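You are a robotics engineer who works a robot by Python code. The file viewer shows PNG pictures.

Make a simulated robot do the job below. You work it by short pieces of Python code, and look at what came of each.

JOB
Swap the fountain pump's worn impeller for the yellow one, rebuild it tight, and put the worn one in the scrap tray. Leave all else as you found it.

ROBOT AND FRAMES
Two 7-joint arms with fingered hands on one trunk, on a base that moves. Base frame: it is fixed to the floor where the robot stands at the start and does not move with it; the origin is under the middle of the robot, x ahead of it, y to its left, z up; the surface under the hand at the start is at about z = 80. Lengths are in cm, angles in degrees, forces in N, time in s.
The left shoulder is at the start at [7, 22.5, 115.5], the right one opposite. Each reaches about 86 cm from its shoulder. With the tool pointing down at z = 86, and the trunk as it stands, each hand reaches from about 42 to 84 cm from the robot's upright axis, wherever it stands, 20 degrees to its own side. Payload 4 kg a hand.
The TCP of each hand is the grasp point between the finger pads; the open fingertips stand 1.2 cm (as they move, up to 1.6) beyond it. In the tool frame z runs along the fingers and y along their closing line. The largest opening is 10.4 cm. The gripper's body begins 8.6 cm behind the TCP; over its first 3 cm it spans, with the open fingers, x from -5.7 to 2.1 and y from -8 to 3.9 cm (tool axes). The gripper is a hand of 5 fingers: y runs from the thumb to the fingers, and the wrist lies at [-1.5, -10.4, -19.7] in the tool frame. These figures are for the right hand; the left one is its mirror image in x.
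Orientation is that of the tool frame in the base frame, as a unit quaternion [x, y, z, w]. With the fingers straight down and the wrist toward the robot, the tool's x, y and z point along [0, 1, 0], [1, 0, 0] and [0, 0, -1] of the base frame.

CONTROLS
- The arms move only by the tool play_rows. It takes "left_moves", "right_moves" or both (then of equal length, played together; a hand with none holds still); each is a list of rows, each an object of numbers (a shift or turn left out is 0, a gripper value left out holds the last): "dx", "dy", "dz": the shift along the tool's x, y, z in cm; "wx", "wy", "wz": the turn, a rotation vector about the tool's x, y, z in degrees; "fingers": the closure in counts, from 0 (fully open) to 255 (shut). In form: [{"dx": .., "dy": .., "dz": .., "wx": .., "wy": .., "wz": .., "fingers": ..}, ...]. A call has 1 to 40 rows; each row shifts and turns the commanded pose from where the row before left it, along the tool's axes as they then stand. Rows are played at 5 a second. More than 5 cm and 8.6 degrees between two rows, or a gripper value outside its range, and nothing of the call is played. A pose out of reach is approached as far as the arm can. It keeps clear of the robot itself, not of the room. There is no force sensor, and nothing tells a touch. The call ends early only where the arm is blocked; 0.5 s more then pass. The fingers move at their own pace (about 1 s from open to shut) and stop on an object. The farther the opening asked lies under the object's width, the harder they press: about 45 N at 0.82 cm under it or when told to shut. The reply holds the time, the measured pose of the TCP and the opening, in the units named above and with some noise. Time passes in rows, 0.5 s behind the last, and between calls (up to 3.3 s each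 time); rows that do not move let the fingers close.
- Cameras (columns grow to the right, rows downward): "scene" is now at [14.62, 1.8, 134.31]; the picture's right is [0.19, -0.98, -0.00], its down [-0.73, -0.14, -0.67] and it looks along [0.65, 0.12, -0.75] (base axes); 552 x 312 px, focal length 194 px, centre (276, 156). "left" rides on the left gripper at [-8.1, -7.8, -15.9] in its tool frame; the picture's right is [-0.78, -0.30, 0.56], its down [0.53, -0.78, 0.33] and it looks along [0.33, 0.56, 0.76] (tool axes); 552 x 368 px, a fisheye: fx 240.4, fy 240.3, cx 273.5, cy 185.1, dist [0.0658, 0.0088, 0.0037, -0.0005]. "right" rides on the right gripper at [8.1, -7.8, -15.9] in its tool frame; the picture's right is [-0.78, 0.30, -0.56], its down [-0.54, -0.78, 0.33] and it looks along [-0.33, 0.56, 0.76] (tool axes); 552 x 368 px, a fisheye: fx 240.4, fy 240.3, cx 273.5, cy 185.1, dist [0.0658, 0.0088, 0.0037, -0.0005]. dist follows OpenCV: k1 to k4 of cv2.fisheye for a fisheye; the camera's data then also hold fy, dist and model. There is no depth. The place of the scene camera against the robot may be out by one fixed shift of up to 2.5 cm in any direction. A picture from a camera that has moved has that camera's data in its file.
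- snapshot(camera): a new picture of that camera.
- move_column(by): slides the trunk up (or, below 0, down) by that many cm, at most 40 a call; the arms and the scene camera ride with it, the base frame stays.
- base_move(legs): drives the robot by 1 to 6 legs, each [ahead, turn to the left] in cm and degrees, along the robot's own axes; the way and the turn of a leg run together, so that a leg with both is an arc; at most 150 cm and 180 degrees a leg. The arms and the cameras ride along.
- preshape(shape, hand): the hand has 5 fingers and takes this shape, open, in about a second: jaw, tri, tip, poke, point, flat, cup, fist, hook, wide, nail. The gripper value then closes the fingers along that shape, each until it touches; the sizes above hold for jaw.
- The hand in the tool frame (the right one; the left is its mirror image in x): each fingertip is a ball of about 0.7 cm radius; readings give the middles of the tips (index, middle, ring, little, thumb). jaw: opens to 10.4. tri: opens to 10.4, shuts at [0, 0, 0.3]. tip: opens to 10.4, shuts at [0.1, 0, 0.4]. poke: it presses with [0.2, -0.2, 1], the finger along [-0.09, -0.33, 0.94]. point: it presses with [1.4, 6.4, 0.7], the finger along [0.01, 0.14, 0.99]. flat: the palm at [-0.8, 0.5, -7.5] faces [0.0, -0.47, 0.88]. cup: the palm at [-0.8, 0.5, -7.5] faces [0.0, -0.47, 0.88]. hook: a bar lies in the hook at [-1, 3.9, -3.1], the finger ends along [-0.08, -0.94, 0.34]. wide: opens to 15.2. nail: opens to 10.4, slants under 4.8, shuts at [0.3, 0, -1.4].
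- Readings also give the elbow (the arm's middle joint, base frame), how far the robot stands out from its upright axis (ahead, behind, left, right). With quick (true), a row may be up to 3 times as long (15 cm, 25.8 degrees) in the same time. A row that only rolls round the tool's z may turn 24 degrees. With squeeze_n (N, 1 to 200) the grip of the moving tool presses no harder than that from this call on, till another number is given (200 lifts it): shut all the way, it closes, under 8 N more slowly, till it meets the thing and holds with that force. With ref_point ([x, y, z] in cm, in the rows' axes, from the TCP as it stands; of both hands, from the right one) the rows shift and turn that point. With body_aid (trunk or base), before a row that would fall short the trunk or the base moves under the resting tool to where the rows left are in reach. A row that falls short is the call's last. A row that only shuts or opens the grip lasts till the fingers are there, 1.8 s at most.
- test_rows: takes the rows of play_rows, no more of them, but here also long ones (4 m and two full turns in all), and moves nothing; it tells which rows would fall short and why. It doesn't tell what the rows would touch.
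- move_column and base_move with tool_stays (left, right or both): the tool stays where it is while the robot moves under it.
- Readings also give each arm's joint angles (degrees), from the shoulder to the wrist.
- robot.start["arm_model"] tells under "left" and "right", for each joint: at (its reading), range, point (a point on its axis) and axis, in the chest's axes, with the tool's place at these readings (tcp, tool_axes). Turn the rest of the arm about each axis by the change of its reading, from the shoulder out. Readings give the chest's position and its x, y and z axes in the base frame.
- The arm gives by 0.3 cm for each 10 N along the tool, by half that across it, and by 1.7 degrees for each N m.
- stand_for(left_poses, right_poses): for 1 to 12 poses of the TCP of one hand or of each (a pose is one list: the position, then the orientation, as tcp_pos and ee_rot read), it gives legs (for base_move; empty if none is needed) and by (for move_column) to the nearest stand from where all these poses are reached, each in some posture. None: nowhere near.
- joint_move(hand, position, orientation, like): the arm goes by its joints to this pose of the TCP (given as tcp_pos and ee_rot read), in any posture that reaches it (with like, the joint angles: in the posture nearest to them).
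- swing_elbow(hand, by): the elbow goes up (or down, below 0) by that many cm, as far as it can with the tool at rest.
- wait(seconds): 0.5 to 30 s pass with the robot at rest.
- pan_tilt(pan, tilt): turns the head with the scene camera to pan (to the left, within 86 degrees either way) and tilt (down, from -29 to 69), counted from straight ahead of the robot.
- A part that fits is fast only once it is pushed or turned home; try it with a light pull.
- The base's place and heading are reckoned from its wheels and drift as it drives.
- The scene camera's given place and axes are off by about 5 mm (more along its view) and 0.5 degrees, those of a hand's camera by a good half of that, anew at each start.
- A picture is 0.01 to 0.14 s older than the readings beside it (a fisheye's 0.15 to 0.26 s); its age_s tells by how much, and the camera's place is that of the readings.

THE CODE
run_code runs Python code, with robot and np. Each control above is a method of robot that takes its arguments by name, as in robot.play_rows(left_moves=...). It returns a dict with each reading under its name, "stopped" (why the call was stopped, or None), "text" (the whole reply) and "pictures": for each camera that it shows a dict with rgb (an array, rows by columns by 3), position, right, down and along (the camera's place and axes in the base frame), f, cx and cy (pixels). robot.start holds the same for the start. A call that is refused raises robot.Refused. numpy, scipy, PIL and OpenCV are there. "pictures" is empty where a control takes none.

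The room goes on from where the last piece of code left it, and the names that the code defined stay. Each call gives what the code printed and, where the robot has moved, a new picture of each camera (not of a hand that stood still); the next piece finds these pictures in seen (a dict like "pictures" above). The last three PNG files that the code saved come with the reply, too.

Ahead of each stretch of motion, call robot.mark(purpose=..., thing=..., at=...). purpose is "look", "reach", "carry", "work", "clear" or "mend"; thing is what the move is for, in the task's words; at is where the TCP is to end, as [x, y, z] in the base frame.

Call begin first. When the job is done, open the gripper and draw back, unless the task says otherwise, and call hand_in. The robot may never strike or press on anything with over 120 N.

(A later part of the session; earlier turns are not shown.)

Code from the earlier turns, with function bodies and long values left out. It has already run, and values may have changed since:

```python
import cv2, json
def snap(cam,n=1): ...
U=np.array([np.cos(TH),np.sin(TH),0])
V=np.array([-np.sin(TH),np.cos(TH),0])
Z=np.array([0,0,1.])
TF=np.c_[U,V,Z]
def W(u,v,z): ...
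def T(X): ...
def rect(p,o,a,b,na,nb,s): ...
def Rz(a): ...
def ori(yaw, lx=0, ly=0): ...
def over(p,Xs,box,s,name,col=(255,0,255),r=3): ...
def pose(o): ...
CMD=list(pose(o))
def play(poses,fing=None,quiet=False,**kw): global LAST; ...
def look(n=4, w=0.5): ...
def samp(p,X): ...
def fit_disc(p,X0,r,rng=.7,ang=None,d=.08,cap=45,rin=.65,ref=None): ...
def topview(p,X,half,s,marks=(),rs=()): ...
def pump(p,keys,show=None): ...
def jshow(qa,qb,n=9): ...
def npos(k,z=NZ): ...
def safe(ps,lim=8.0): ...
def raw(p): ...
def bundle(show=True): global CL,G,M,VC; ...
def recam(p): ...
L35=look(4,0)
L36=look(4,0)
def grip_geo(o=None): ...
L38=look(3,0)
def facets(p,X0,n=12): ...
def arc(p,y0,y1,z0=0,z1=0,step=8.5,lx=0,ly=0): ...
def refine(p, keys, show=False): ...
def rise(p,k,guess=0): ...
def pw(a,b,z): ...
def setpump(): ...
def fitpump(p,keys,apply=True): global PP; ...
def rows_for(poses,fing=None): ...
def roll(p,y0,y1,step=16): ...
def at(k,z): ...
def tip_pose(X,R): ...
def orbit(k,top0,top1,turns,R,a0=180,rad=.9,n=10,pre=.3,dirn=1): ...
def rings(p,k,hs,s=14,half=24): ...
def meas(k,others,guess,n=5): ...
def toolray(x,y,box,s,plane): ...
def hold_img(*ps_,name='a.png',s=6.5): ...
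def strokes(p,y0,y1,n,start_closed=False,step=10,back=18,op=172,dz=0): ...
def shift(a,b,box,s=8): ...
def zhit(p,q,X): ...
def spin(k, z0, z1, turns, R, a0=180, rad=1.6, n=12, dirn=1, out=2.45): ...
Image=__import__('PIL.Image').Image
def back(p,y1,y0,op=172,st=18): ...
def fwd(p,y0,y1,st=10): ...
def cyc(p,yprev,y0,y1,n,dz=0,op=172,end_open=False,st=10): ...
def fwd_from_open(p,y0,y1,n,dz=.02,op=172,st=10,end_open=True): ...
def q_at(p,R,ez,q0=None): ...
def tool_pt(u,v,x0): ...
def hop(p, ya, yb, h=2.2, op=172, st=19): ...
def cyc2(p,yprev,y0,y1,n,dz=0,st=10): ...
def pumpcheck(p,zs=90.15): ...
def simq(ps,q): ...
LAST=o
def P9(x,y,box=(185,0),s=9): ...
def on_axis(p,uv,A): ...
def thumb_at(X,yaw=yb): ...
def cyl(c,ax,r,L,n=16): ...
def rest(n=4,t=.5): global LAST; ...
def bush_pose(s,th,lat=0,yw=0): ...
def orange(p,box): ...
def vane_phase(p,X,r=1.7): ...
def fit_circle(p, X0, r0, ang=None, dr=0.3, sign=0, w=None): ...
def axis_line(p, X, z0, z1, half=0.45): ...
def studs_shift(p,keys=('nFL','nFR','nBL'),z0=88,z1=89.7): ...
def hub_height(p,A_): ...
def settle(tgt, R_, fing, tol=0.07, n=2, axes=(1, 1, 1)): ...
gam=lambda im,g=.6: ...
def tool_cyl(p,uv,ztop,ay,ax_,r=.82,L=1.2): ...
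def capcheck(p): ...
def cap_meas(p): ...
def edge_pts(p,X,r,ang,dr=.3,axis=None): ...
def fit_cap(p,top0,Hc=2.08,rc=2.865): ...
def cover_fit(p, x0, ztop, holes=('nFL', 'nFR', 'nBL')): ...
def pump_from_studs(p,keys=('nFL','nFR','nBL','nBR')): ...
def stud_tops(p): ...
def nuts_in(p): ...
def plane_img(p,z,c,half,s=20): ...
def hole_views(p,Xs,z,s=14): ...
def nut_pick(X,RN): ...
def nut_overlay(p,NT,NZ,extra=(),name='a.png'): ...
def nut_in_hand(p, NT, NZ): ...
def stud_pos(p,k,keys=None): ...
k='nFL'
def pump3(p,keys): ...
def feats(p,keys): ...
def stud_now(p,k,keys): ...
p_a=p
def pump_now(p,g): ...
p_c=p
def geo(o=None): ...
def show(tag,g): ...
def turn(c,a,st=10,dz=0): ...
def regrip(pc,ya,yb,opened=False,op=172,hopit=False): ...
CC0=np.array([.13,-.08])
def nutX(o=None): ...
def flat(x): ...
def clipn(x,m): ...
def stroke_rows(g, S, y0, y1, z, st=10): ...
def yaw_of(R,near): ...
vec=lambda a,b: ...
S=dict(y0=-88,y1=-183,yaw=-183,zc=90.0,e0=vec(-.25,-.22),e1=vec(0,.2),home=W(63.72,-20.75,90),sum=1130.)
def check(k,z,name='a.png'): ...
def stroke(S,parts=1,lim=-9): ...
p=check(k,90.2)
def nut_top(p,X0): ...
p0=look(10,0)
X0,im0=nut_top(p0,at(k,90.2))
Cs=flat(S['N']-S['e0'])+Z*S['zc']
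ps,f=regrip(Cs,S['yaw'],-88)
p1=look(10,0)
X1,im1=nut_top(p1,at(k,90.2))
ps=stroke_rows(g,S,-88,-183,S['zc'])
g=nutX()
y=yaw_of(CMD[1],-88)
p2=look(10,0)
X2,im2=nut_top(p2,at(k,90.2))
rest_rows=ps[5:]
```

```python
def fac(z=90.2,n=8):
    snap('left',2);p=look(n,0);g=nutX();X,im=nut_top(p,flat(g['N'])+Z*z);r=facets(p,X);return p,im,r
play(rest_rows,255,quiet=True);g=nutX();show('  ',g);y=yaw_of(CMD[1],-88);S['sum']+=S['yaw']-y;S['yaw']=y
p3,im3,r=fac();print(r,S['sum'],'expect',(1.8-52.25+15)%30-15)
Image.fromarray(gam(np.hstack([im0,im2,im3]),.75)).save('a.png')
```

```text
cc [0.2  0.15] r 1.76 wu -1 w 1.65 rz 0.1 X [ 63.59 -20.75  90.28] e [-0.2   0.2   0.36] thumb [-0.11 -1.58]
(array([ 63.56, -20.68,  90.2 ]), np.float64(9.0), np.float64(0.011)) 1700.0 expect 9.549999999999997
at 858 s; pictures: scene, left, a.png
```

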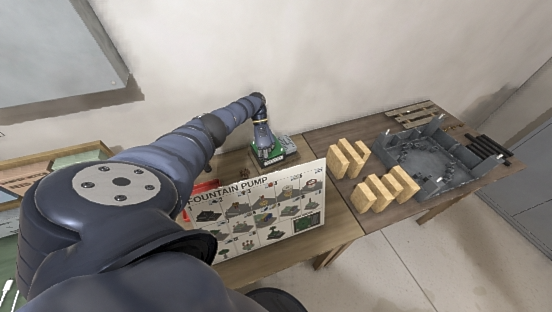

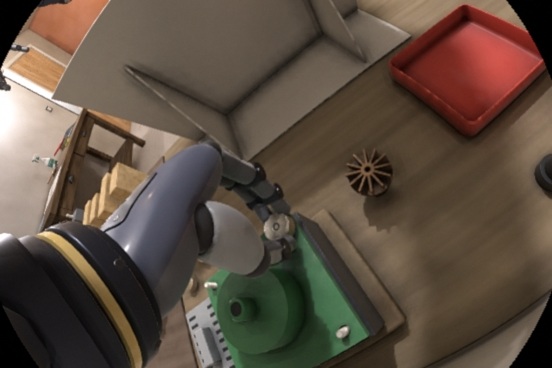

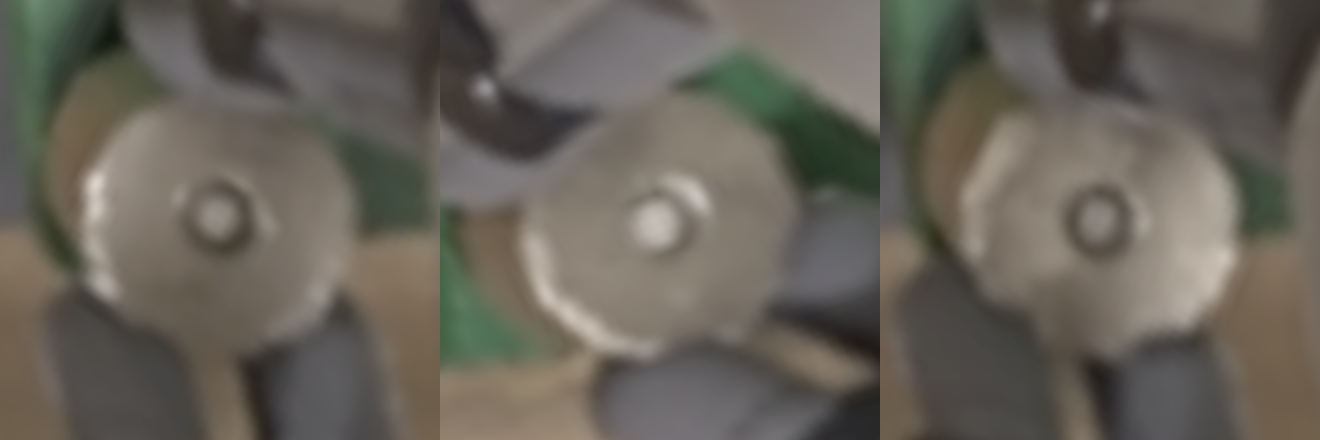

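```python
def wrap30(x): return (x+15)%30-15
def stroke_chk(S,cuts=(5,),lim=-9):
    y0,y1=S['y0'],S['y1'];g=nutX();z=S['zc'];S['N']=S['N']*.5+g['N']*.5;Cs=flat(S['N']-S['e0'])+Z*z
    ps,f=regrip(Cs,S['yaw'],y0,hopit=S.get('hop',False));play(safe(ps,7.5),f,quiet=True,squeeze_n=S.get('sq',8));S['yaw']=y0
    g=nutX();S['e0']+=.3*(flat(g['e'])-S['e0']);S['N']+=.3*(g['N']-S['N']);show(' grip',g)
    if g['w']<1.4 or abs(g['d'][0])>.42: print('POOR GRIP');return False
    p,im,r=fac();ims=[im];ph=r[1];print('   facets',r);S['p']=p
    g['d']*=.7;g['N']=S['N'];ps=stroke_rows(g,S,y0,y1,z);safe(ps,7.5);ok=True
    for c_ in np.split(np.arange(len(ps)),list(cuts)):
        play([ps[i] for i in c_],255,quiet=True);g=nutX();y=yaw_of(CMD[1],y0);da=S['yaw']-y;S['sum']+=da;S['yaw']=y;show('  %4.0f'%S['sum'],g)
        p,im,r=fac();ims.append(im);lag=wrap30(r[1]-(ph-da));print('   facets',r,'lag %.1f of %.1f'%(lag,da));ph=r[1];S['p']=p;S['left']=ps[c_[-1]+1:]
        if g['wu']<lim or g['w']<1.3 or abs(lag)>6: print('RESISTS?');ok=False;break
    Image.fromarray(gam(np.hstack(ims),.75)).save('a.png')
    if ok: S['e1']+=.3*(flat(g['e'])-S['e1'])
    return ok
stroke_chk(S)
```

```text
grip cc [0.31 0.1 ] r 1.77 wu -0 w 1.60 rz 0.0 X [ 63.85 -20.82  90.24] e [-0.15 -0.22  0.32] thumb [ 0.01 -1.64]
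   facets (array([ 63.69, -20.93,  90.2 ]), np.float64(14.1), np.float64(0.009))
  1743 cc [0.31 0.11] r 1.76 wu -2 w 1.67 rz -0.2 X [ 63.8  -20.91  90.23] e [-0.19 -0.07  0.31] thumb [-0.06 -1.61]
   facets (array([ 63.62, -20.84,  90.2 ]), np.float64(4.2), np.float64(0.006)) lag 2.9 of 42.8
  1795 cc [0.19 0.18] r 1.74 wu -2 w 1.67 rz 0.1 X [ 63.74 -20.87  90.22] e [-0.08  0.03  0.3 ] thumb [-0.12 -1.54]
   facets (array([ 63.69, -20.78,  90.2 ]), np.float64(13.6), np.float64(0.01)) lag 1.6 of 52.2
at 865 s; pictures: scene, a.png
```

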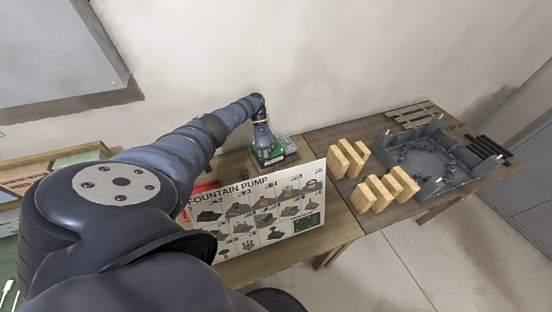

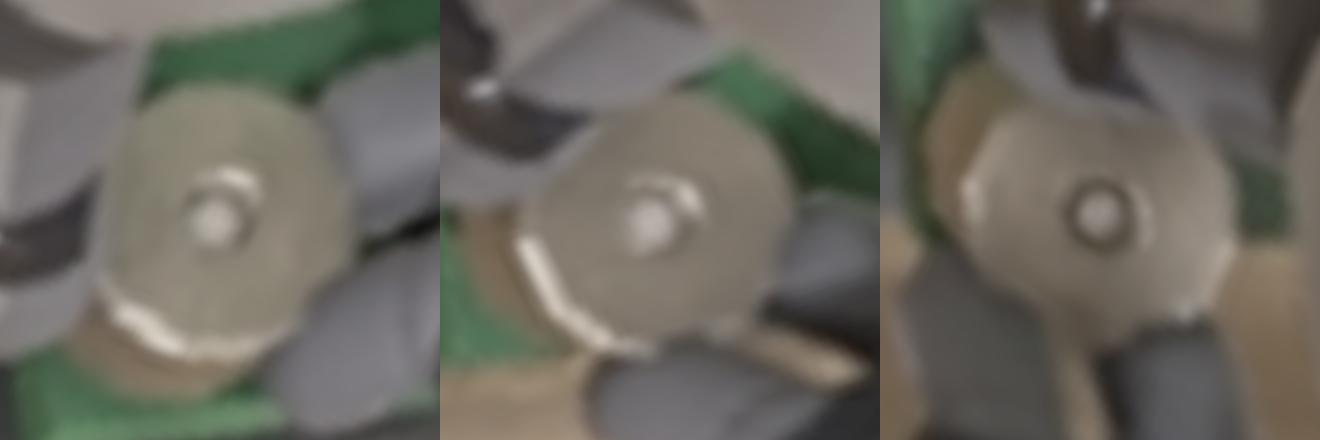

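```python
pics={}
for n_,v_ in list(globals().items()):
    if isinstance(v_,dict) and 'rgb' in v_ and 'position' in v_: pics[n_]=v_
    elif isinstance(v_,(list,tuple)) and len(v_) and isinstance(v_[0],dict) and 'rgb' in v_[0]:
        for i,x in enumerate(v_):
            if isinstance(x,dict) and 'rgb' in x: pics[n_+str(i)]=x
for n_,v_ in pics.items():
    if v_['rgb'].shape[0]==368: print(n_,T(np.array(v_['position'])).round(1),T(v_['tcp'][0]).round(1) if 'tcp' in v_ else '', round(yaw_of(v_['tcp'][1],0)) if 'tcp' in v_ else '')
```

```text
L0 [ 49.2  -7.4 124.9]  
p [ 72.2 -13.2 106.3] [ 63.7 -20.9  90. ] -183
L1 [ 26.5 -42.1 144.9]  
L2 [ 57.2 -17.1 129.8]  
L3 [ 59.4 -20.1 120.6]  
Lc [ 55.2 -20.1 120.3]  
L4 [ 59.4 -20.3 116.8]  
L5 [ 59.5 -20.3 117.1]  
L6 [ 59.2 -20.9 116.7]  
L7 [ 66.4 -34.8 117. ]  
L8 [ 66.5 -34.9 117.2]  
L9 [ 61.5 -31.7 117.8]  
L10 [ 59.3 -27.2 122.8]  
pp [ 45.5 -34.2  97.6] [ 73.3 -28.8  93.2] 38
L11 [ 58.8  16.  100.3]  
L12 [58.8 15.9 98.2]  
L13 [58.8 15.9 98.2]  
L14 [ 58.6  14.  105.9]  
L15 [ 59.6 -20.4 118.3]  
L16 [ 59.7 -20.2 112.7]  
L17 [ 59.9 -20.3 112.6]  
L18 [ 59.5 -26.4 112.7]  
L19 [ 55.3 -20.3 119.9]  
Lx [ 55.9 -12.5 106.5] [ 65.2 -19.   90.1] -80
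L20 [ 59.2 -20.8 112.8] [ 69.9 -24.5  96.6] -65
L21 [ 59.3 -20.4 112.9] [ 70.  -24.1  96.6] -65
L22 [ 59.  -27.  113.3] [ 70.  -24.4  97. ] -32
L23 [ 59.8 -20.2 112.9] [ 70.5 -24.   96.7] -65
L22b [ 59.  -27.  113.3] [ 70.  -24.4  97. ] -32
L24 [ 59.4 -20.3 112.9] [ 70.  -24.1  96.6] -65
L25 [ 59.4 -20.3 114.1] [ 70.1 -24.1  97.9] -65
L26 [ 59.5 -20.2 114.1] [ 70.2 -24.   97.9] -65
L27 [ 59.4 -20.  117.5] [ 70.1 -23.8 101.2] -65
L28 [ 60.9   5.6 102.7] [72.1  3.7 86.4] -55
L29 [ 60.9   5.2 101.5] [72.1  3.4 85.2] -55
L30 [ 60.8   5.2 101.2] [72.   3.4 85. ] -55
L31 [ 60.8   5.2 101.1] [72.   3.4 84.8] -55
L32 [ 60.3   4.5 107.8] [71.5  2.  91.5] -58
L33 [ 60.3  -9.6 109.1] [ 65.2 -19.7  92.8] -110
L34 [ 60.6  -8.7 106.5] [ 65.4 -18.9  90.1] -110
L35 [ 60.6  -8.7 106.5] [ 65.4 -19.   90.1] -110
L36 [ 55.9 -12.5 106.5] [ 65.2 -19.   90.1] -80
p2 [ 63.   -9.2 106.5] [ 63.6 -20.6  90.2] -131
L37 [ 55.8 -12.5 106.1] [ 65.2 -19.2  89.8] -80
L38 [ 56.  -12.6 106.2] [ 65.5 -19.2  90. ] -80
L39 [ 54.  -21.2 106.4] [ 65.4 -19.3  90.1] -35
L40 [ 53.6 -20.8 106.4] [ 65.  -19.   90.2] -35
L41 [ 61.6  -8.5 106.3] [ 65.4 -19.3  90. ] -115
L42 [ 55.3 -13.2 106.5] [ 65.2 -19.1  90.3] -75
L43 [ 54.2 -22.9 106.1] [ 65.1 -19.2  89.9] -25
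L44 [ 54.4 -23.1 106.6] [ 65.2 -19.2  90.4] -25
L45 [ 54.6 -23.8 106.3] [ 65.4 -20.1  90. ] -25
L46 [ 54.6 -23.1 106.6] [ 65.3 -19.2  90.3] -25
L47 [ 54.6 -23.1 110.7] [ 65.3 -19.3  94.4] -25
p47 [ 54.5 -23.  110.7] [ 65.3 -19.3  94.4] -25
L48 [ 55.9 -11.6 107.3] [ 63.3 -20.5  91.1] -95
L49 [ 52.5 -23.2 108.5] [ 63.6 -20.3  92.1] -30
L50 [ 54.9 -13.  108.7] [ 63.6 -20.3  92.4] -85
L51 [ 54.2 -12.4 107.9] [ 62.9 -19.7  91.5] -85
L52 [ 54.7 -12.8 107.5] [ 63.6 -20.1  91.3] -85
L53 [ 54.7 -13.  109.2] [ 63.4 -20.3  92.9] -85
L54 [ 52.1 -22.1 107.4] [ 63.6 -20.4  91.2] -35
L55 [ 52.2 -22.3 107.4] [ 63.5 -20.5  91.2] -35
pA [ 56.9 -21.1 109.5] [ 64.1 -29.8  93.1] -95
pB [ 50.3 -18.1  98.3] [ 56.  -28.1  82. ] -105
pC [ 50.2 -18.2  97.7] [ 56.  -28.1  81.4] -105
Lq [ 52.  -20.3 107.5] [ 63.5 -20.4  91.2] -45
pq [ 51.9 -20.3 107.5] [ 63.5 -20.4  91.2] -45
p0 [ 72.2 -13.2 106.3] [ 63.7 -20.9  90. ] -183
p1 [ 55.4 -12.9 106.6] [ 63.6 -20.7  90.2] -88
pa [60.2  7.6 97.3] [57.  -3.6 81.2] -150
p3 [ 72.3 -13.  106.6] [ 63.8 -20.6  90.3] -183
p4 [ 52.3  -4.9 101.5] [ 61.5 -12.1  85.3] -82
pb [60.1  7.7 98.1] [56.8 -3.5 82. ] -150
pg [ 47.6 -19.7  97.6] [ 55.6 -27.9  81.3] -90
p_a [ 71.3 -12.5 106.4] [ 62.7 -20.2  90.2] -183
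p_b [ 71.3 -12.5 106.4] [ 62.7 -20.   90.1] -183
p_ [ 71.3 -12.5 106.4] [ 62.7 -20.   90.1] -183
p_c [ 71.2 -12.9 106.5] [ 62.8 -20.5  90.2] -183
at 865 s; pictures: none, as the robot has not moved
```

```python
def nut_tile(p,X0,s=170,h=1.6):
    X,sc=fit_disc(p,X0,1.25,rng=.6);d=p['position']-X;d[2]=0;d/=np.linalg.norm(d);n=np.cross(Z,d);N_=int(2*h*s)
    return rect(p,X-h*d-h*n,n,d,N_,N_,s)   # camera side is down
orig=W(65.35,-19.1,90.19)
tl=[nut_tile(q,orig) for q in (L35,L36,L38)]+[nut_tile(q,at(k,90.2)) for q in (p1,p2,S['p'])]
Image.fromarray(gam(np.vstack([np.hstack(tl[:3]),np.hstack(tl[3:])]),.75)).save('a.png')
```

```text
at 865 s; pictures: a.png
```

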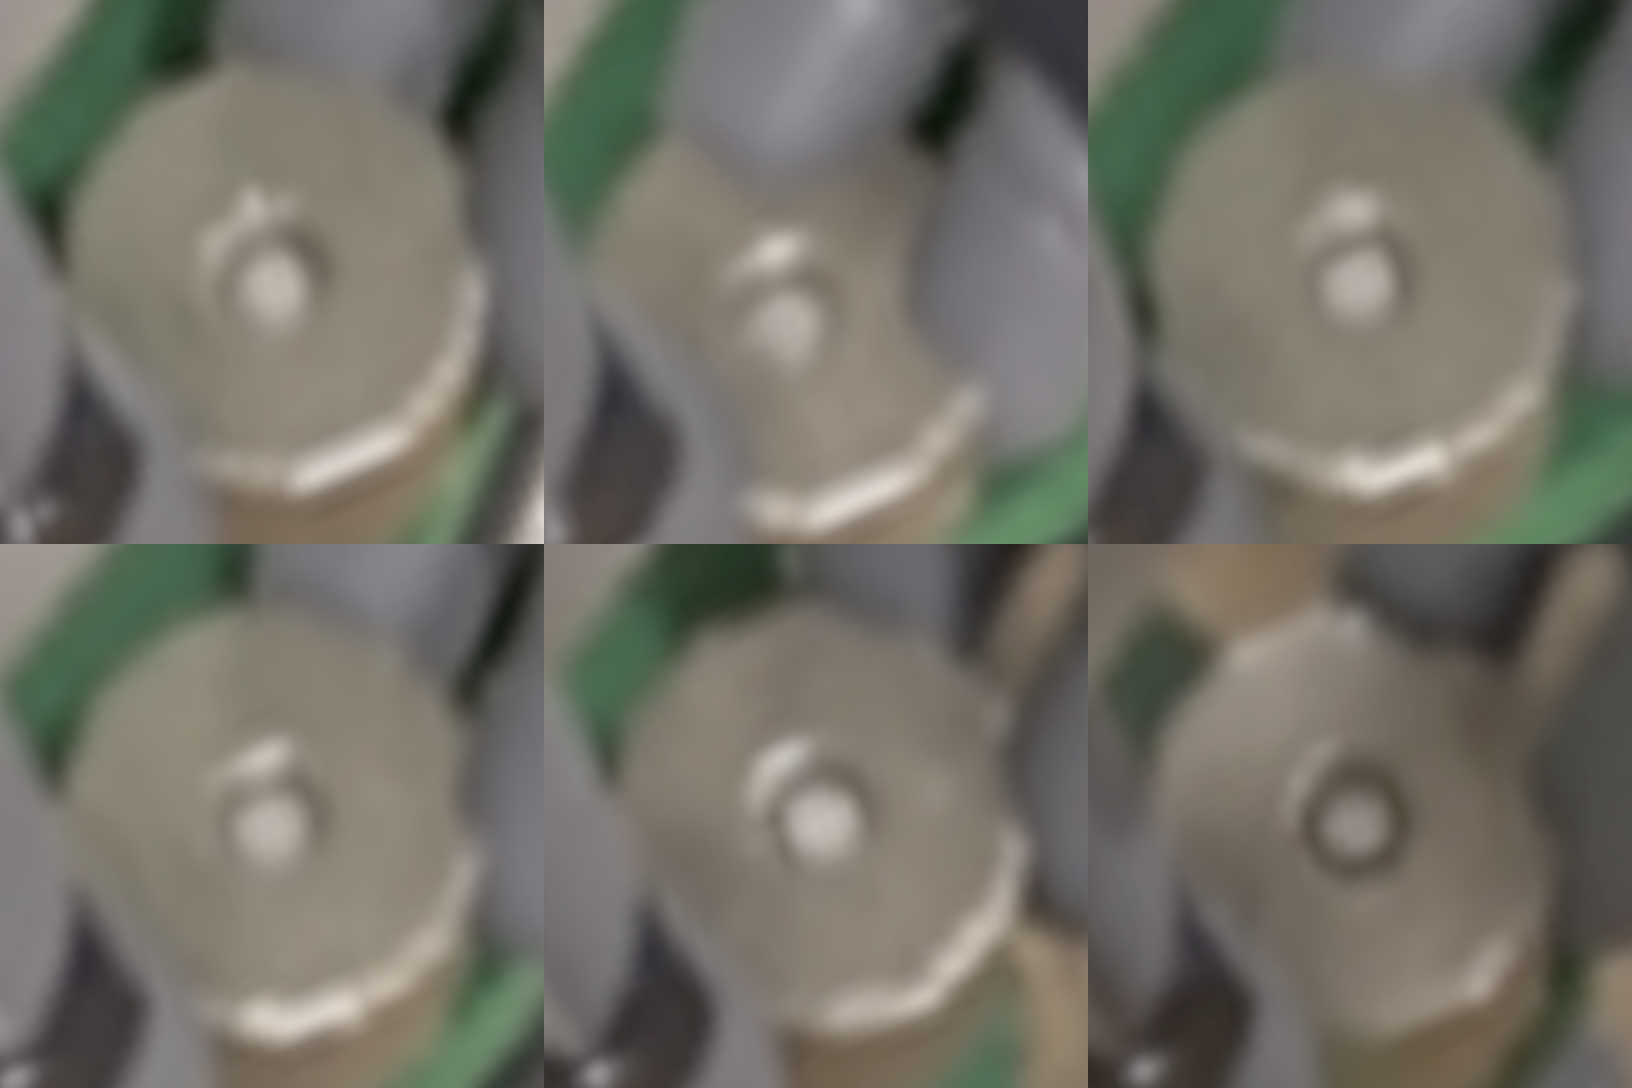

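```python
def polar(p,X0,s=4):
    X,sc=fit_disc(p,X0,1.25,rng=.6);th=np.radians(np.arange(0,360,1/s));D=np.cos(th)[:,None]*U+np.sin(th)[:,None]*V
    rr=np.arange(1.5,.9,-.004);A=samp(p,X+D[None]*rr[:,None,None]).astype(np.uint8).copy()
    for a in range(0,360,30): cv2.line(A,(a*s,0),(a*s,12),(255,0,255),1);cv2.putText(A,str(a),(a*s+3,12),0,.4,(255,0,255))
    return A
Image.fromarray(gam(np.vstack([polar(q,at(k,90.2)) for q in (p0,p1,p2,p3,S['p'])]+[polar(q,orig) for q in (L35,L38)]),.8)).save('a.png')
```

```text
at 865 s; pictures: a.png
```

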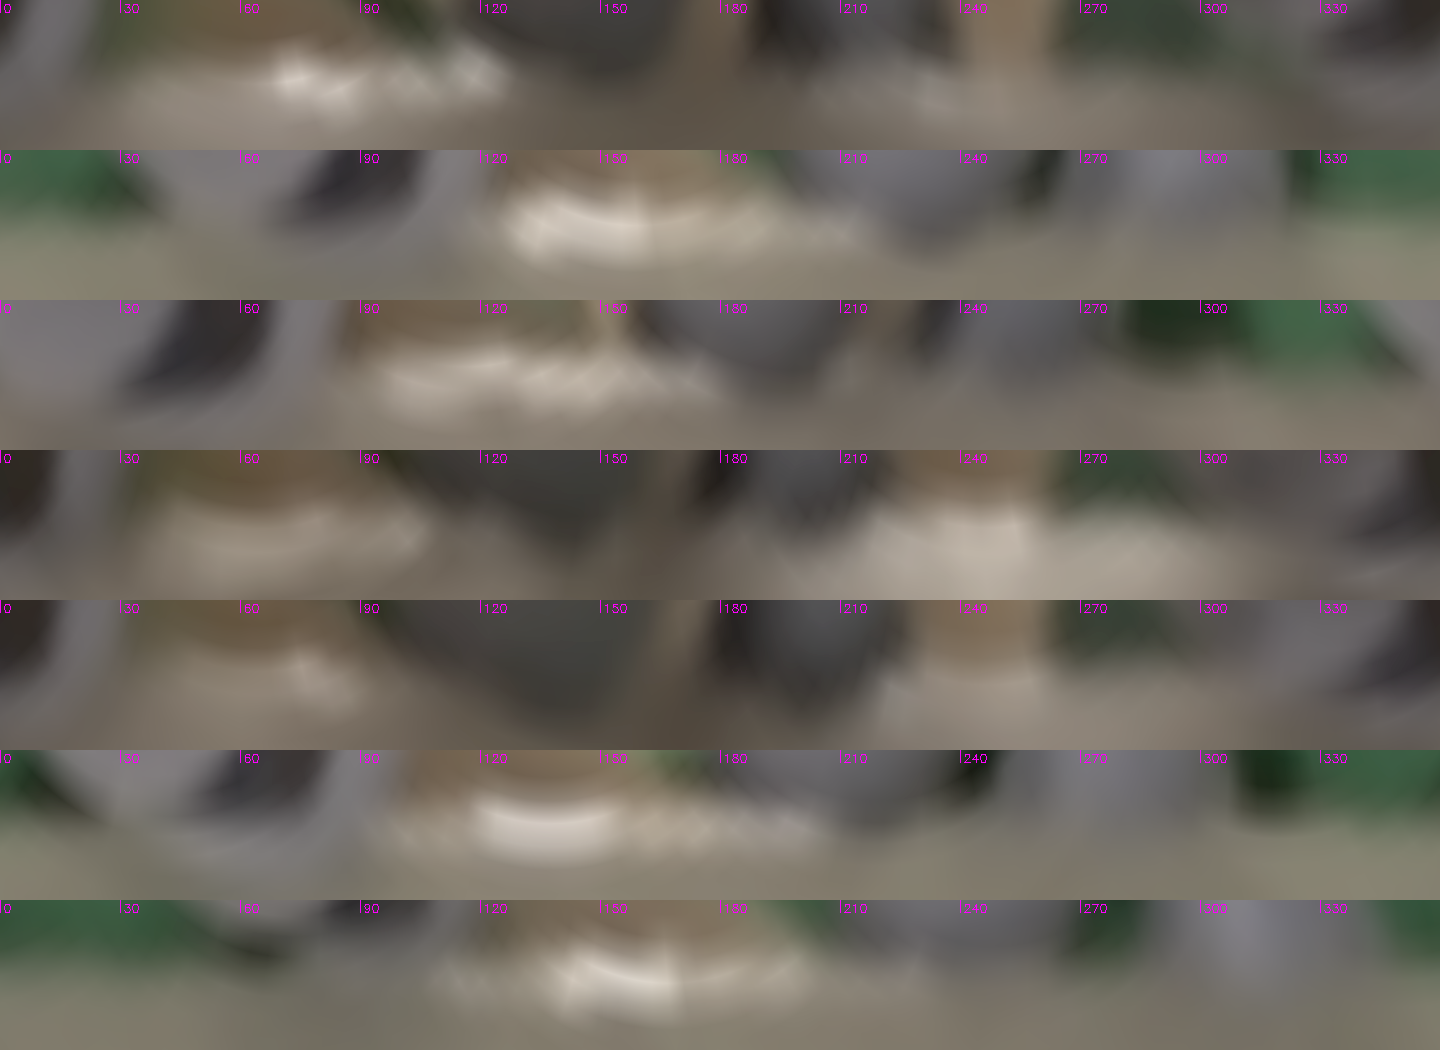

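```python
S['zc']=89.9;PICS=[]
def stroke_chk(S,cuts=(5,),lim=-9):
    y0,y1=S['y0'],S['y1'];g=nutX();z=S['zc'];S['N']=S['N']*.5+g['N']*.5;Cs=flat(S['N']-S['e0'])+Z*z
    ps,f=regrip(Cs,S['yaw'],y0,hopit=S.get('hop',False));play(safe(ps,7.5),f,quiet=True,squeeze_n=S.get('sq',8));S['yaw']=y0
    g=nutX();S['e0']+=.3*(flat(g['e'])-S['e0']);S['N']+=.3*(g['N']-S['N']);show(' grip',g)
    if g['w']<1.4 or abs(g['d'][0])>.42: print('POOR GRIP');return False
    def pic():
        snap('left',2);p=look(6,0);p['N']=flat(nutX()['N'])+Z*90.2;p['sum']=S['sum'];PICS.append(p)
    pic();g['d']*=.7;g['N']=S['N'];ps=stroke_rows(g,S,y0,y1,z);safe(ps,7.5)
    for c_ in np.split(np.arange(len(ps)),list(cuts)):
        play([ps[i] for i in c_],255,quiet=True);g=nutX();y=yaw_of(CMD[1],y0);da=S['yaw']-y;S['sum']+=da;S['yaw']=y;show('  %4.0f'%S['sum'],g);pic();S['left']=ps[c_[-1]+1:]
        if g['wu']<lim or g['w']<1.3: print('RESISTS?');return False
    S['e1']+=.3*(flat(g['e'])-S['e1']);return True
def sheets(P_):
    Image.fromarray(gam(np.vstack([polar(q,q['N']) for q in P_]),.8)).save('a.png')
    tl=[nut_tile(q,q['N'],140) for q in P_];tl+=[tl[0]*0]*(-len(tl)%3)
    Image.fromarray(gam(np.vstack([np.hstack(tl[i:i+3]) for i in range(0,len(tl),3)]),.75)).save('b.png')
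for i in range(2):
    if not stroke_chk(S,(4,)): break
sheets(PICS);print(LAST['left_fingertips'],LAST['chest position'])
```

```text
grip cc [0.15 0.03] r 1.75 wu -0 w 1.81 rz 0.0 X [ 63.74 -20.77  89.99] e [-0.19 -0.17  0.09] thumb [-0.04 -1.71]
  1828 cc [0.15 0.04] r 1.75 wu -1 w 1.70 rz -0.1 X [ 63.73 -20.84  90.03] e [-0.23 -0.08  0.13] thumb [-0.11 -1.69]
  1890 cc [0.19 0.03] r 1.74 wu -2 w 1.59 rz 0.1 X [ 63.75 -20.93  90.17] e [-0.16  0.1   0.27] thumb [-0.11 -1.69]
 grip cc [ 0.16 -0.04] r 1.75 wu 0 w 1.64 rz -0.1 X [ 63.76 -20.74  90.06] e [-0.2  -0.18  0.16] thumb [ 0.02 -1.79]
  1923 cc [ 0.15 -0.01] r 1.72 wu -2 w 1.69 rz 0.1 X [ 63.76 -20.82  90.09] e [-0.22 -0.06  0.19] thumb [-0.1  -1.72]
  1985 cc [0.14 0.01] r 1.75 wu -2 w 1.64 rz 0.4 X [ 63.75 -20.94  90.24] e [-0.15  0.07  0.34] thumb [-0.1  -1.72]
[[-0.86, 1.45, 0.42], [0.88, 1.6, 0.42], [2.43, -0.4, -6.46], [3.69, -0.53, -6.97], [-0.1, -1.72, 0.29]] [0.05, -0.04, 135.29]
at 880 s; pictures: scene, a.png, b.png
```

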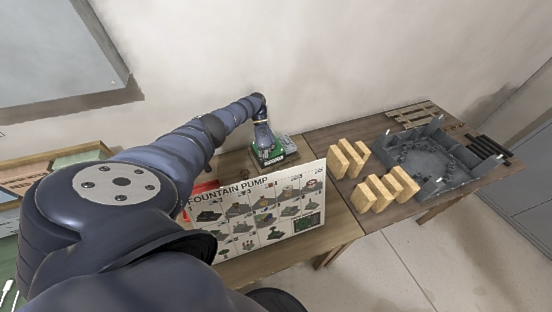

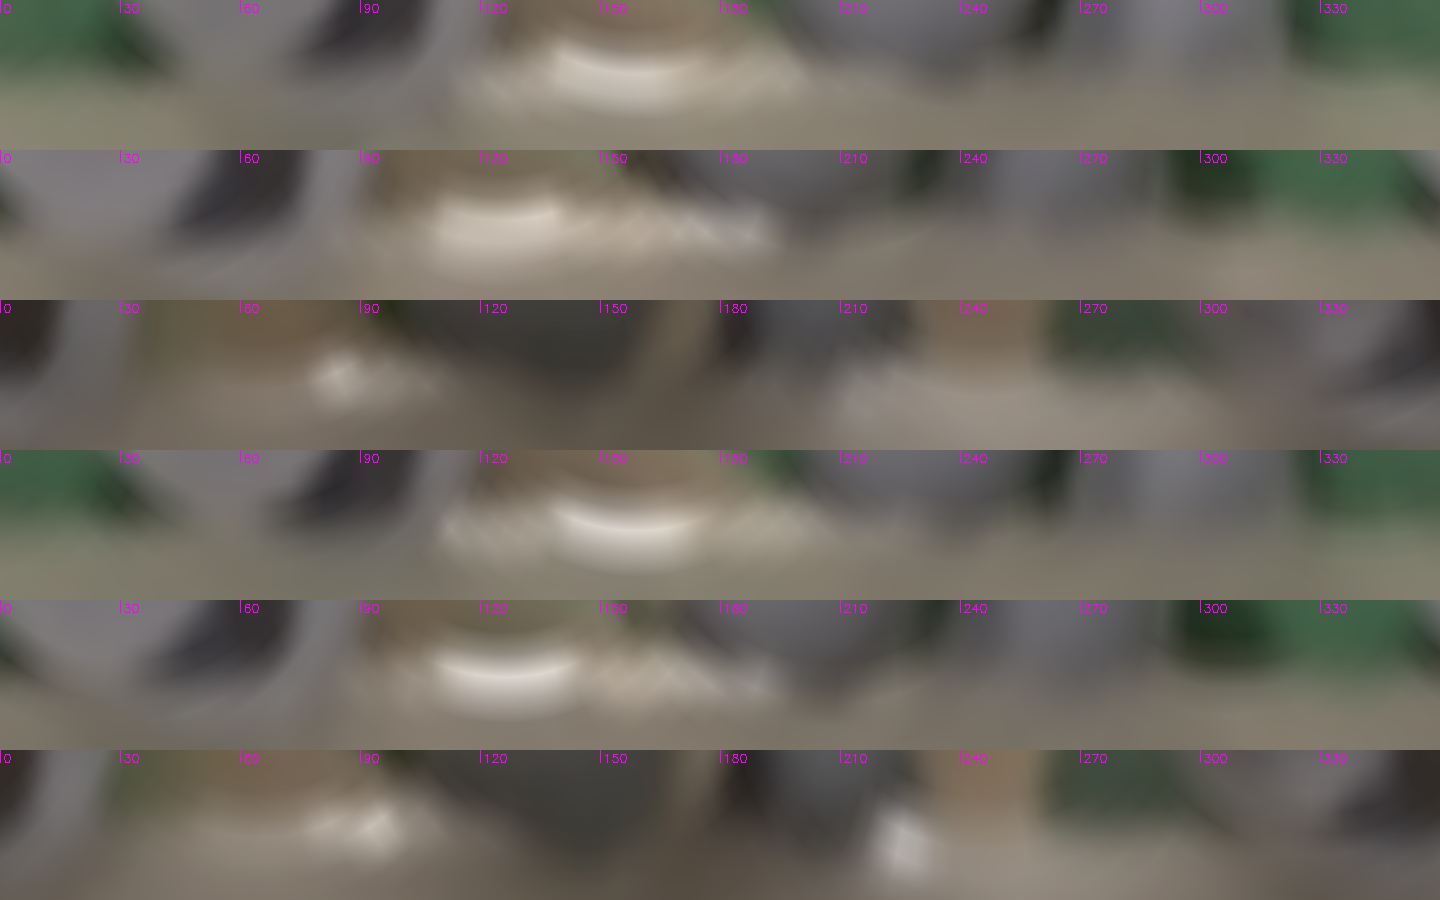

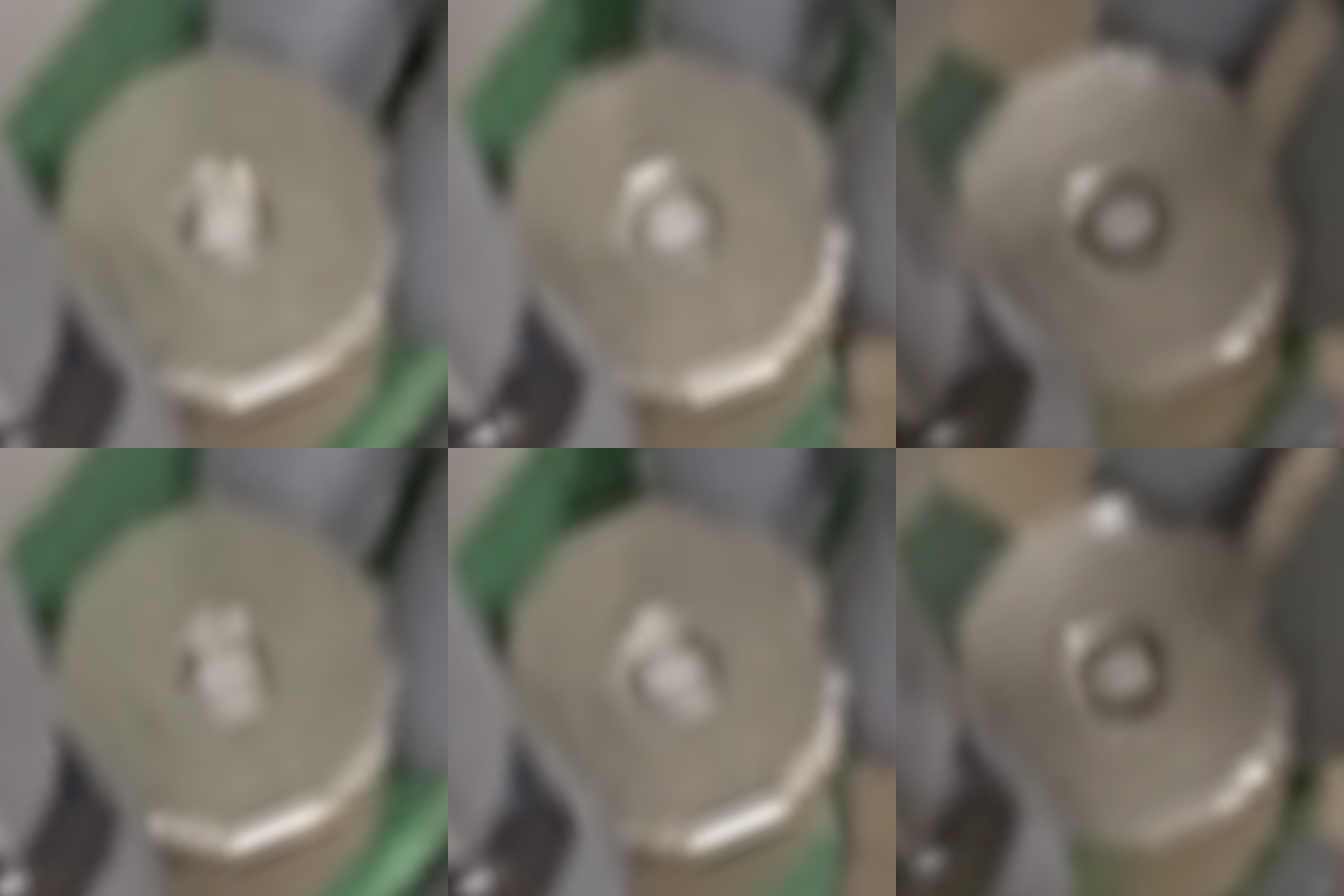

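```python
snap('left',1);pn=look(12,0)
ims=[topview(p_,c_,8.5,48) for p_,c_ in ((p_a,W(68.3,-24.4,88.78)),(pn,W(69.2,-25.0,88.78)))]
Image.fromarray(gam(np.hstack(ims),.7)).save('a.png')
ps_=snap('scene',16);Image.fromarray(ps_['rgb']).crop((175,150,335,290)).resize((1440,1260),Image.LANCZOS).save('b.png')
print([n_ for n_,v_ in pics.items() if v_['rgb'].shape[0]==312]);import os;print(sorted(os.listdir('.')))
```

```text
['C0', 'C1', 'C2', 'C3', 'C4', 'C5', 'C6', 'C7', 'C8']
['.link', '.mark', '.new', '.shown', 'a.png', 'b.png', 'c.png', 'l.png', 'now.json', 'pics', 'printed.txt']
at 880 s; pictures: a.png, b.png
```

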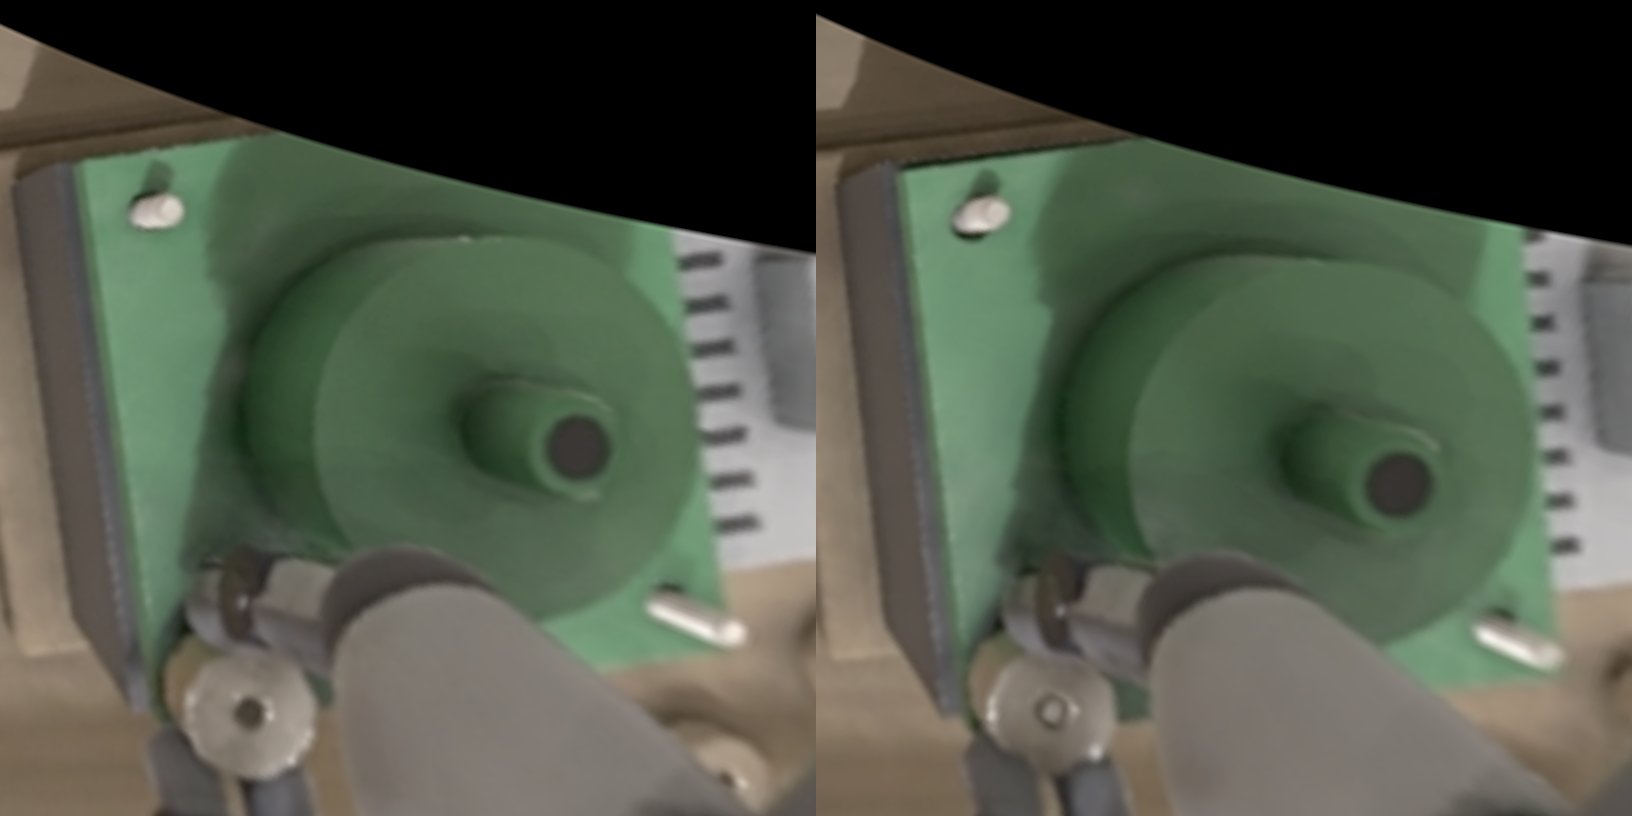

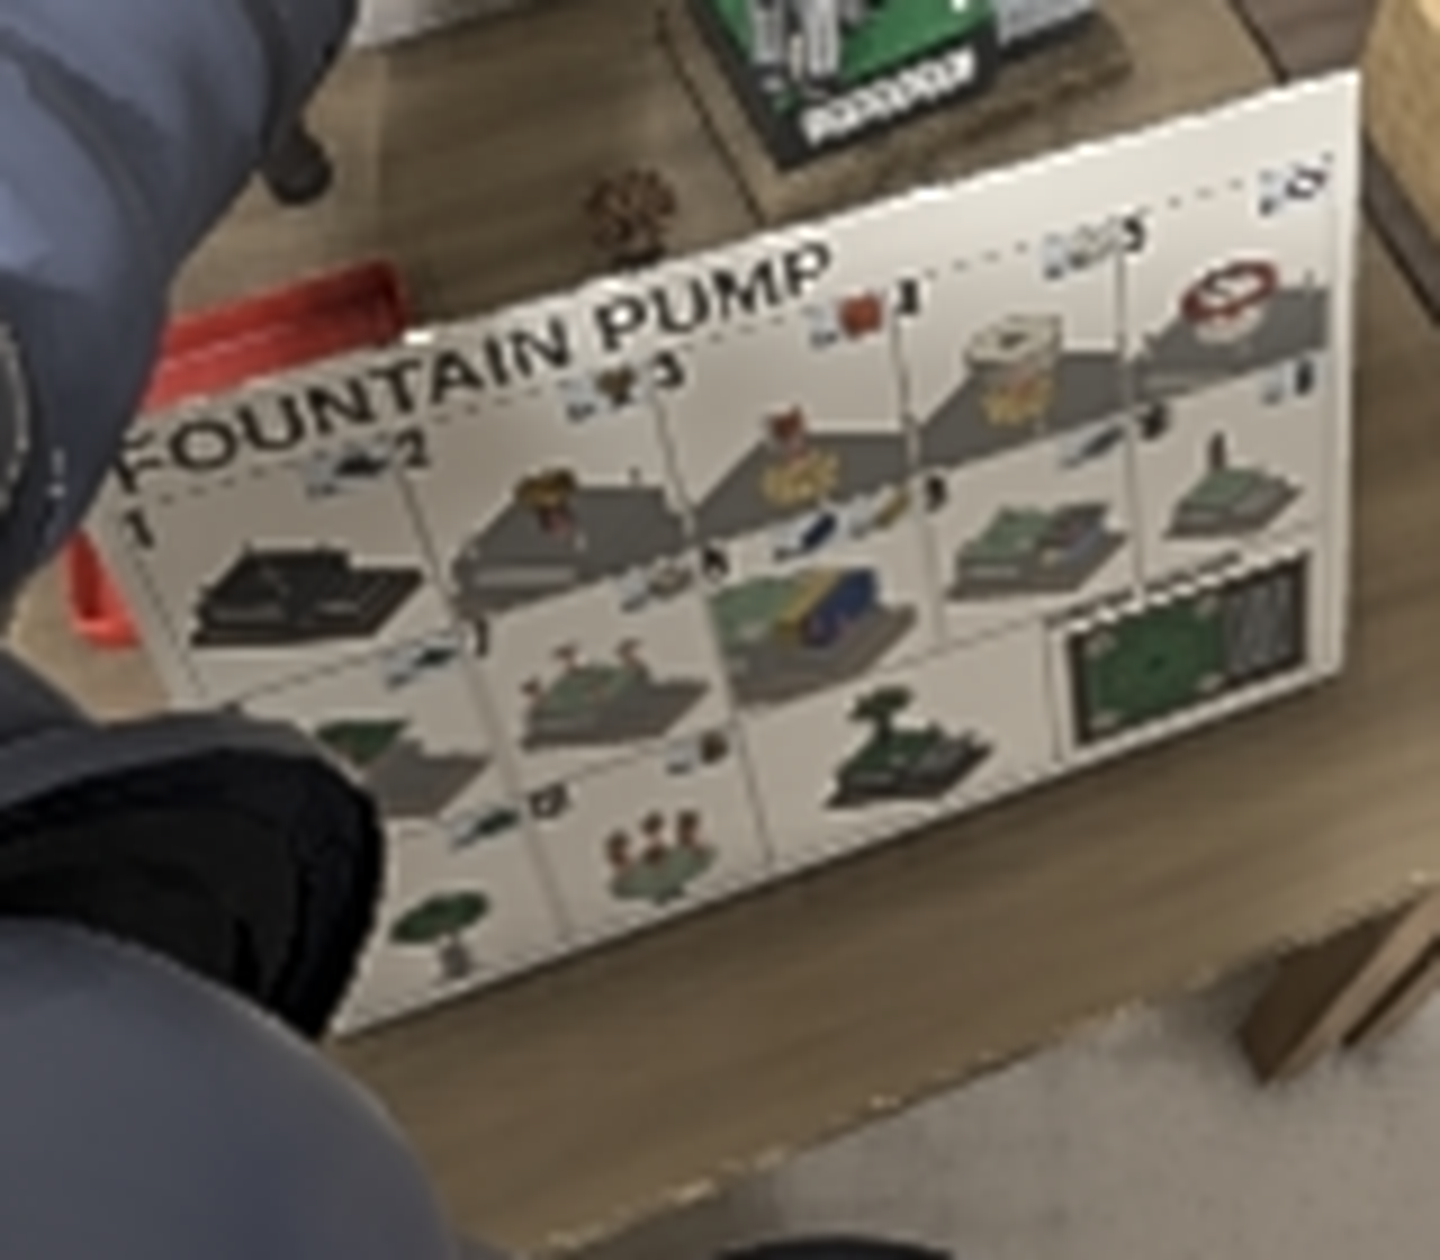

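```python
def blob(p,X0,half,dark,thr=.5):
    s=60;im=topview(p,X0,half,s).astype(float).sum(-1);n=im.shape[0];yy,xx=np.mgrid[:n,:n];m=(xx-n/2)**2+(yy-n/2)**2<(n/2)**2
    g=-im if dark else im;lo,hi=np.percentile(g[m],15),np.percentile(g[m],98);w=(g>lo+thr*(hi-lo))&m
    from scipy.ndimage import label
    L,nl=label(w);j=1+np.argmax([(L==i+1).sum() for i in range(nl)]);w=L==j
    return X0+U*(half-(yy[w].mean()+.5)/s)+V*(half-(xx[w].mean()+.5)/s)
def cover_state(p,zn=90.2):
    t=p['tcp'][0];N_,_=fit_disc(p,W(63.65,-20.8,zn) if T(t)[0]>63.2 or p is p_c else W(62.8,-20.3,zn),1.25,rng=.6)
    sh=N_-at('nFL',zn);sp=blob(p,pw(0,0,92.8)+sh,1.1,True,.7);sp=blob(p,sp,.8,True,.6)
    bl,_=fit_disc(p,at('nBL',90.1)+sh,.26,rng=.55,d=.08,rin=.2,cap=40);fr,_=fit_disc(p,at('nFR',90.1)+sh,.26,rng=.55,d=.08,rin=.2,cap=40)
    return N_,sp,bl,fr
tiles=[]
for nm,q,zn in (('567',p_a,90.46),('1040',p_c,90.33),('1605',p0,90.2),('1700',p3,90.17),('1795',S['p'],90.14),('1890',PICS[2],90.12),('1985',pn,90.1)):
    N_,sp,bl,fr=cover_state(q,zn);a=T(bl-N_);yaw=np.degrees(np.arctan2(a[1],a[0]));rel=Rz(-yaw)@T(sp-N_)
    print(nm,T(N_),'bl',T(bl),'fr',T(fr),'yaw %.1f'%yaw,'spigot rel',rel.round(2),'mid',(Rz(-yaw)@T(sp-(bl+fr)/2)).round(2))
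    im=topview(q,flat(N_)+Z*88.78+W(5.5,-4.1,0)-W(0,0,0),8.5,24);cv2.putText(im,nm,(5,25),0,.8,(255,255,0),2);tiles.append(im)
tiles.append(tiles[0]*0);Image.fromarray(gam(np.vstack([np.hstack(tiles[:4]),np.hstack(tiles[4:])]),.7)).save('a.png')
```

```text
567 [ 62.86 -20.28  90.46] bl [ 72.31 -18.91  90.1 ] fr [ 64.19 -29.76  90.1 ] yaw 8.2 spigot rel [ 4.83 -4.89  2.34] mid [ 0.08 -0.1   2.7 ]
1040 [ 63.68 -20.84  90.33] bl [ 73.1  -19.15  90.1 ] fr [ 64.89 -30.27  90.1 ] yaw 10.1 spigot rel [ 4.66 -5.21  2.47] mid [ 0.11 -0.46  2.7 ]
1605 [ 63.64 -20.69  90.2 ] bl [ 73.08 -19.25  90.1 ] fr [ 64.98 -29.91  90.1 ] yaw 8.7 spigot rel [ 4.51 -5.11  2.6 ] mid [-0.23 -0.46  2.7 ]
1700 [ 63.55 -20.69  90.17] bl [ 73.06 -19.15  90.1 ] fr [ 64.69 -30.04  90.1 ] yaw 9.2 spigot rel [ 4.51 -5.12  2.63] mid [-0.12 -0.41  2.7 ]
1795 [ 63.65 -20.81  90.14] bl [ 73.29 -20.13  90.1 ] fr [ 64.93 -29.62  90.1 ] yaw 4.1 spigot rel [ 4.7  -4.92  2.66] mid [-0.45 -0.48  2.7 ]
1890 [ 63.65 -20.82  90.12] bl [ 73.16 -19.32  90.1 ] fr [ 65.08 -30.18  90.1 ] yaw 8.9 spigot rel [ 4.35 -5.1   2.68] mid [-0.44 -0.37  2.7 ]
1985 [ 63.6  -20.83  90.1 ] bl [ 73.13 -19.31  90.1 ] fr [ 65.12 -29.76  90.1 ] yaw 9.0 spigot rel [ 4.3  -5.06  2.7 ] mid [-0.57 -0.53  2.7 ]
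at 880 s; pictures: a.png
```

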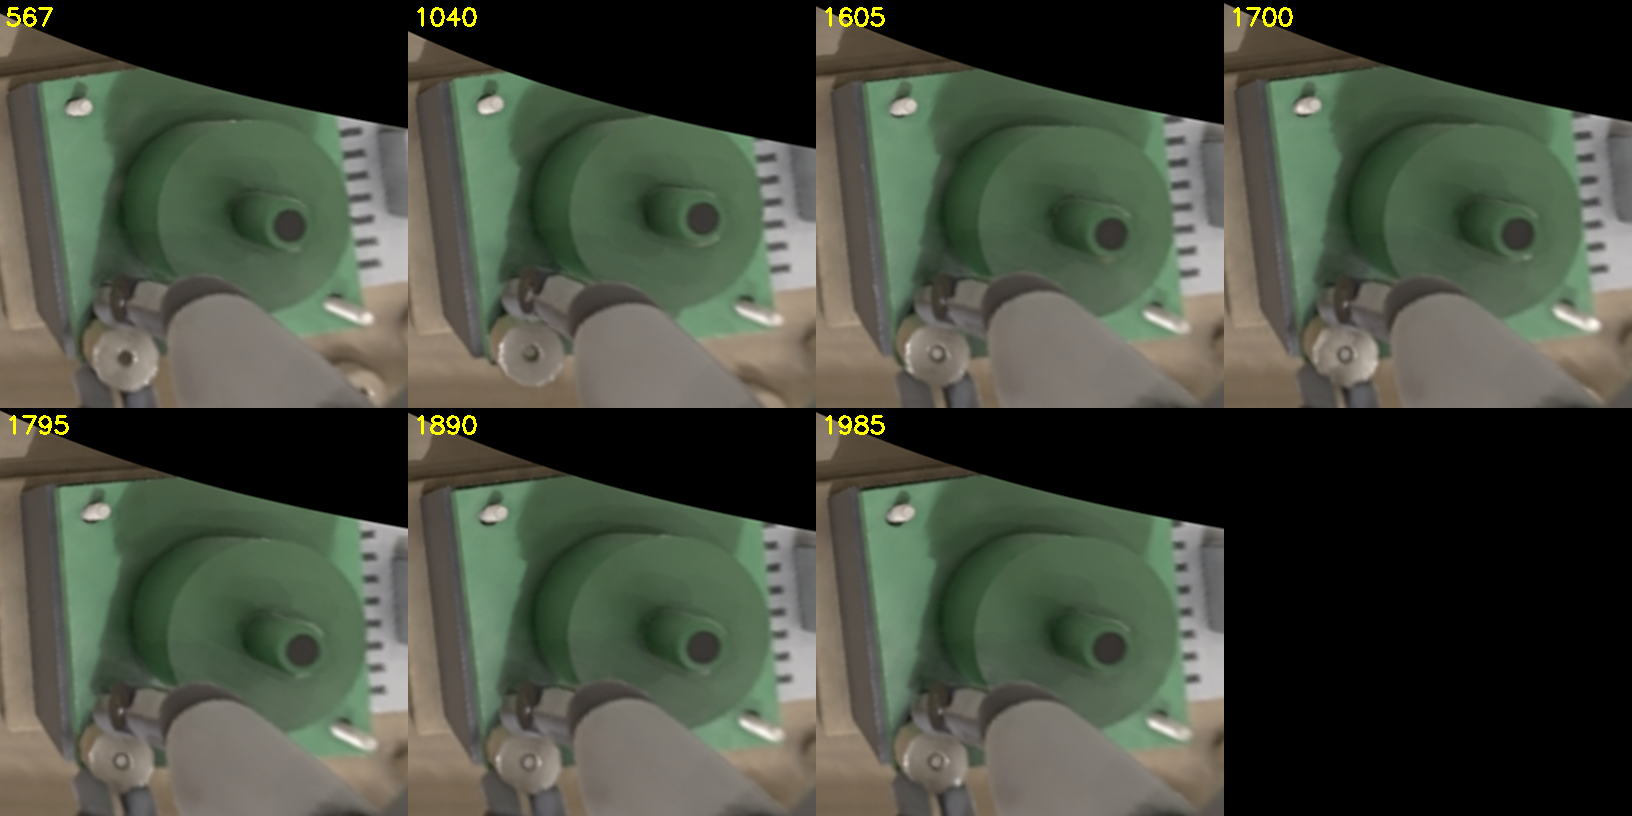

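```python
from scipy.ndimage import gaussian_filter1d
def edge_meas(p,N_):
    # in the pump's axes: cover's right edge and the right ends of the grille slots, both on the plane z=88.78
    best=None
    a=np.arange(2.2,7.6,.04);b=np.arange(-9.3,-13,-.02)
    yaw=8.
    for it in range(3):
        Q=TF@Rz(yaw);P_=flat(N_)+Z*88.78+a[:,None,None]*Q[:,0]+b[None,:,None]*Q[:,1]
        A=samp(p,P_);gr=A[...,1]-(A[...,0]+A[...,2])/2;gr=gaussian_filter1d(gr,2,axis=0)
        hi=np.median(gr[:,8:22],axis=1,keepdims=True);e=np.array([b[np.argmax((gr[i]<.5*hi[i])&(b<-9.8))] for i in range(len(a))])
        m=a>3.6;c=np.polyfit(a[m],e[m],1)
        if it<2: yaw+=np.degrees(c[0])
    L=A.sum(-1);prof=L[m].std(0);j=b<e[m].mean()-.15;pk=prof[j].max();i0=np.argmax(j&(prof>=pk));i1=i0+np.argmax(prof[i0:]<.5*pk)
    return round(yaw,1),round(e[m].mean(),2),round(b[i1],2),round(e[m].mean()-b[i1],2)
for nm,q,zn in (('567',p_a,90.46),('1040',p_c,90.33),('1605',p0,90.2),('1700',p3,90.17),('1795',S['p'],90.14),('1890',PICS[2],90.12),('1985',pn,90.1)):
    print(nm,edge_meas(q,cover_state(q,zn)[0]))
```

```text
567 (np.float64(6.7), np.float64(-10.74), np.float64(-11.64), np.float64(0.9))
1040 (np.float64(7.1), np.float64(-11.03), np.float64(-11.76), np.float64(0.73))
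1605 (np.float64(4.2), np.float64(-10.83), np.float64(-11.6), np.float64(0.77))
1700 (np.float64(5.2), np.float64(-11.0), np.float64(-11.7), np.float64(0.7))
1795 (np.float64(2.0), np.float64(-11.03), np.float64(-11.62), np.float64(0.59))
1890 (np.float64(4.4), np.float64(-11.15), np.float64(-11.66), np.float64(0.51))
1985 (np.float64(4.4), np.float64(-11.19), np.float64(-11.64), np.float64(0.45))
at 880 s; pictures: none, as the robot has not moved
```

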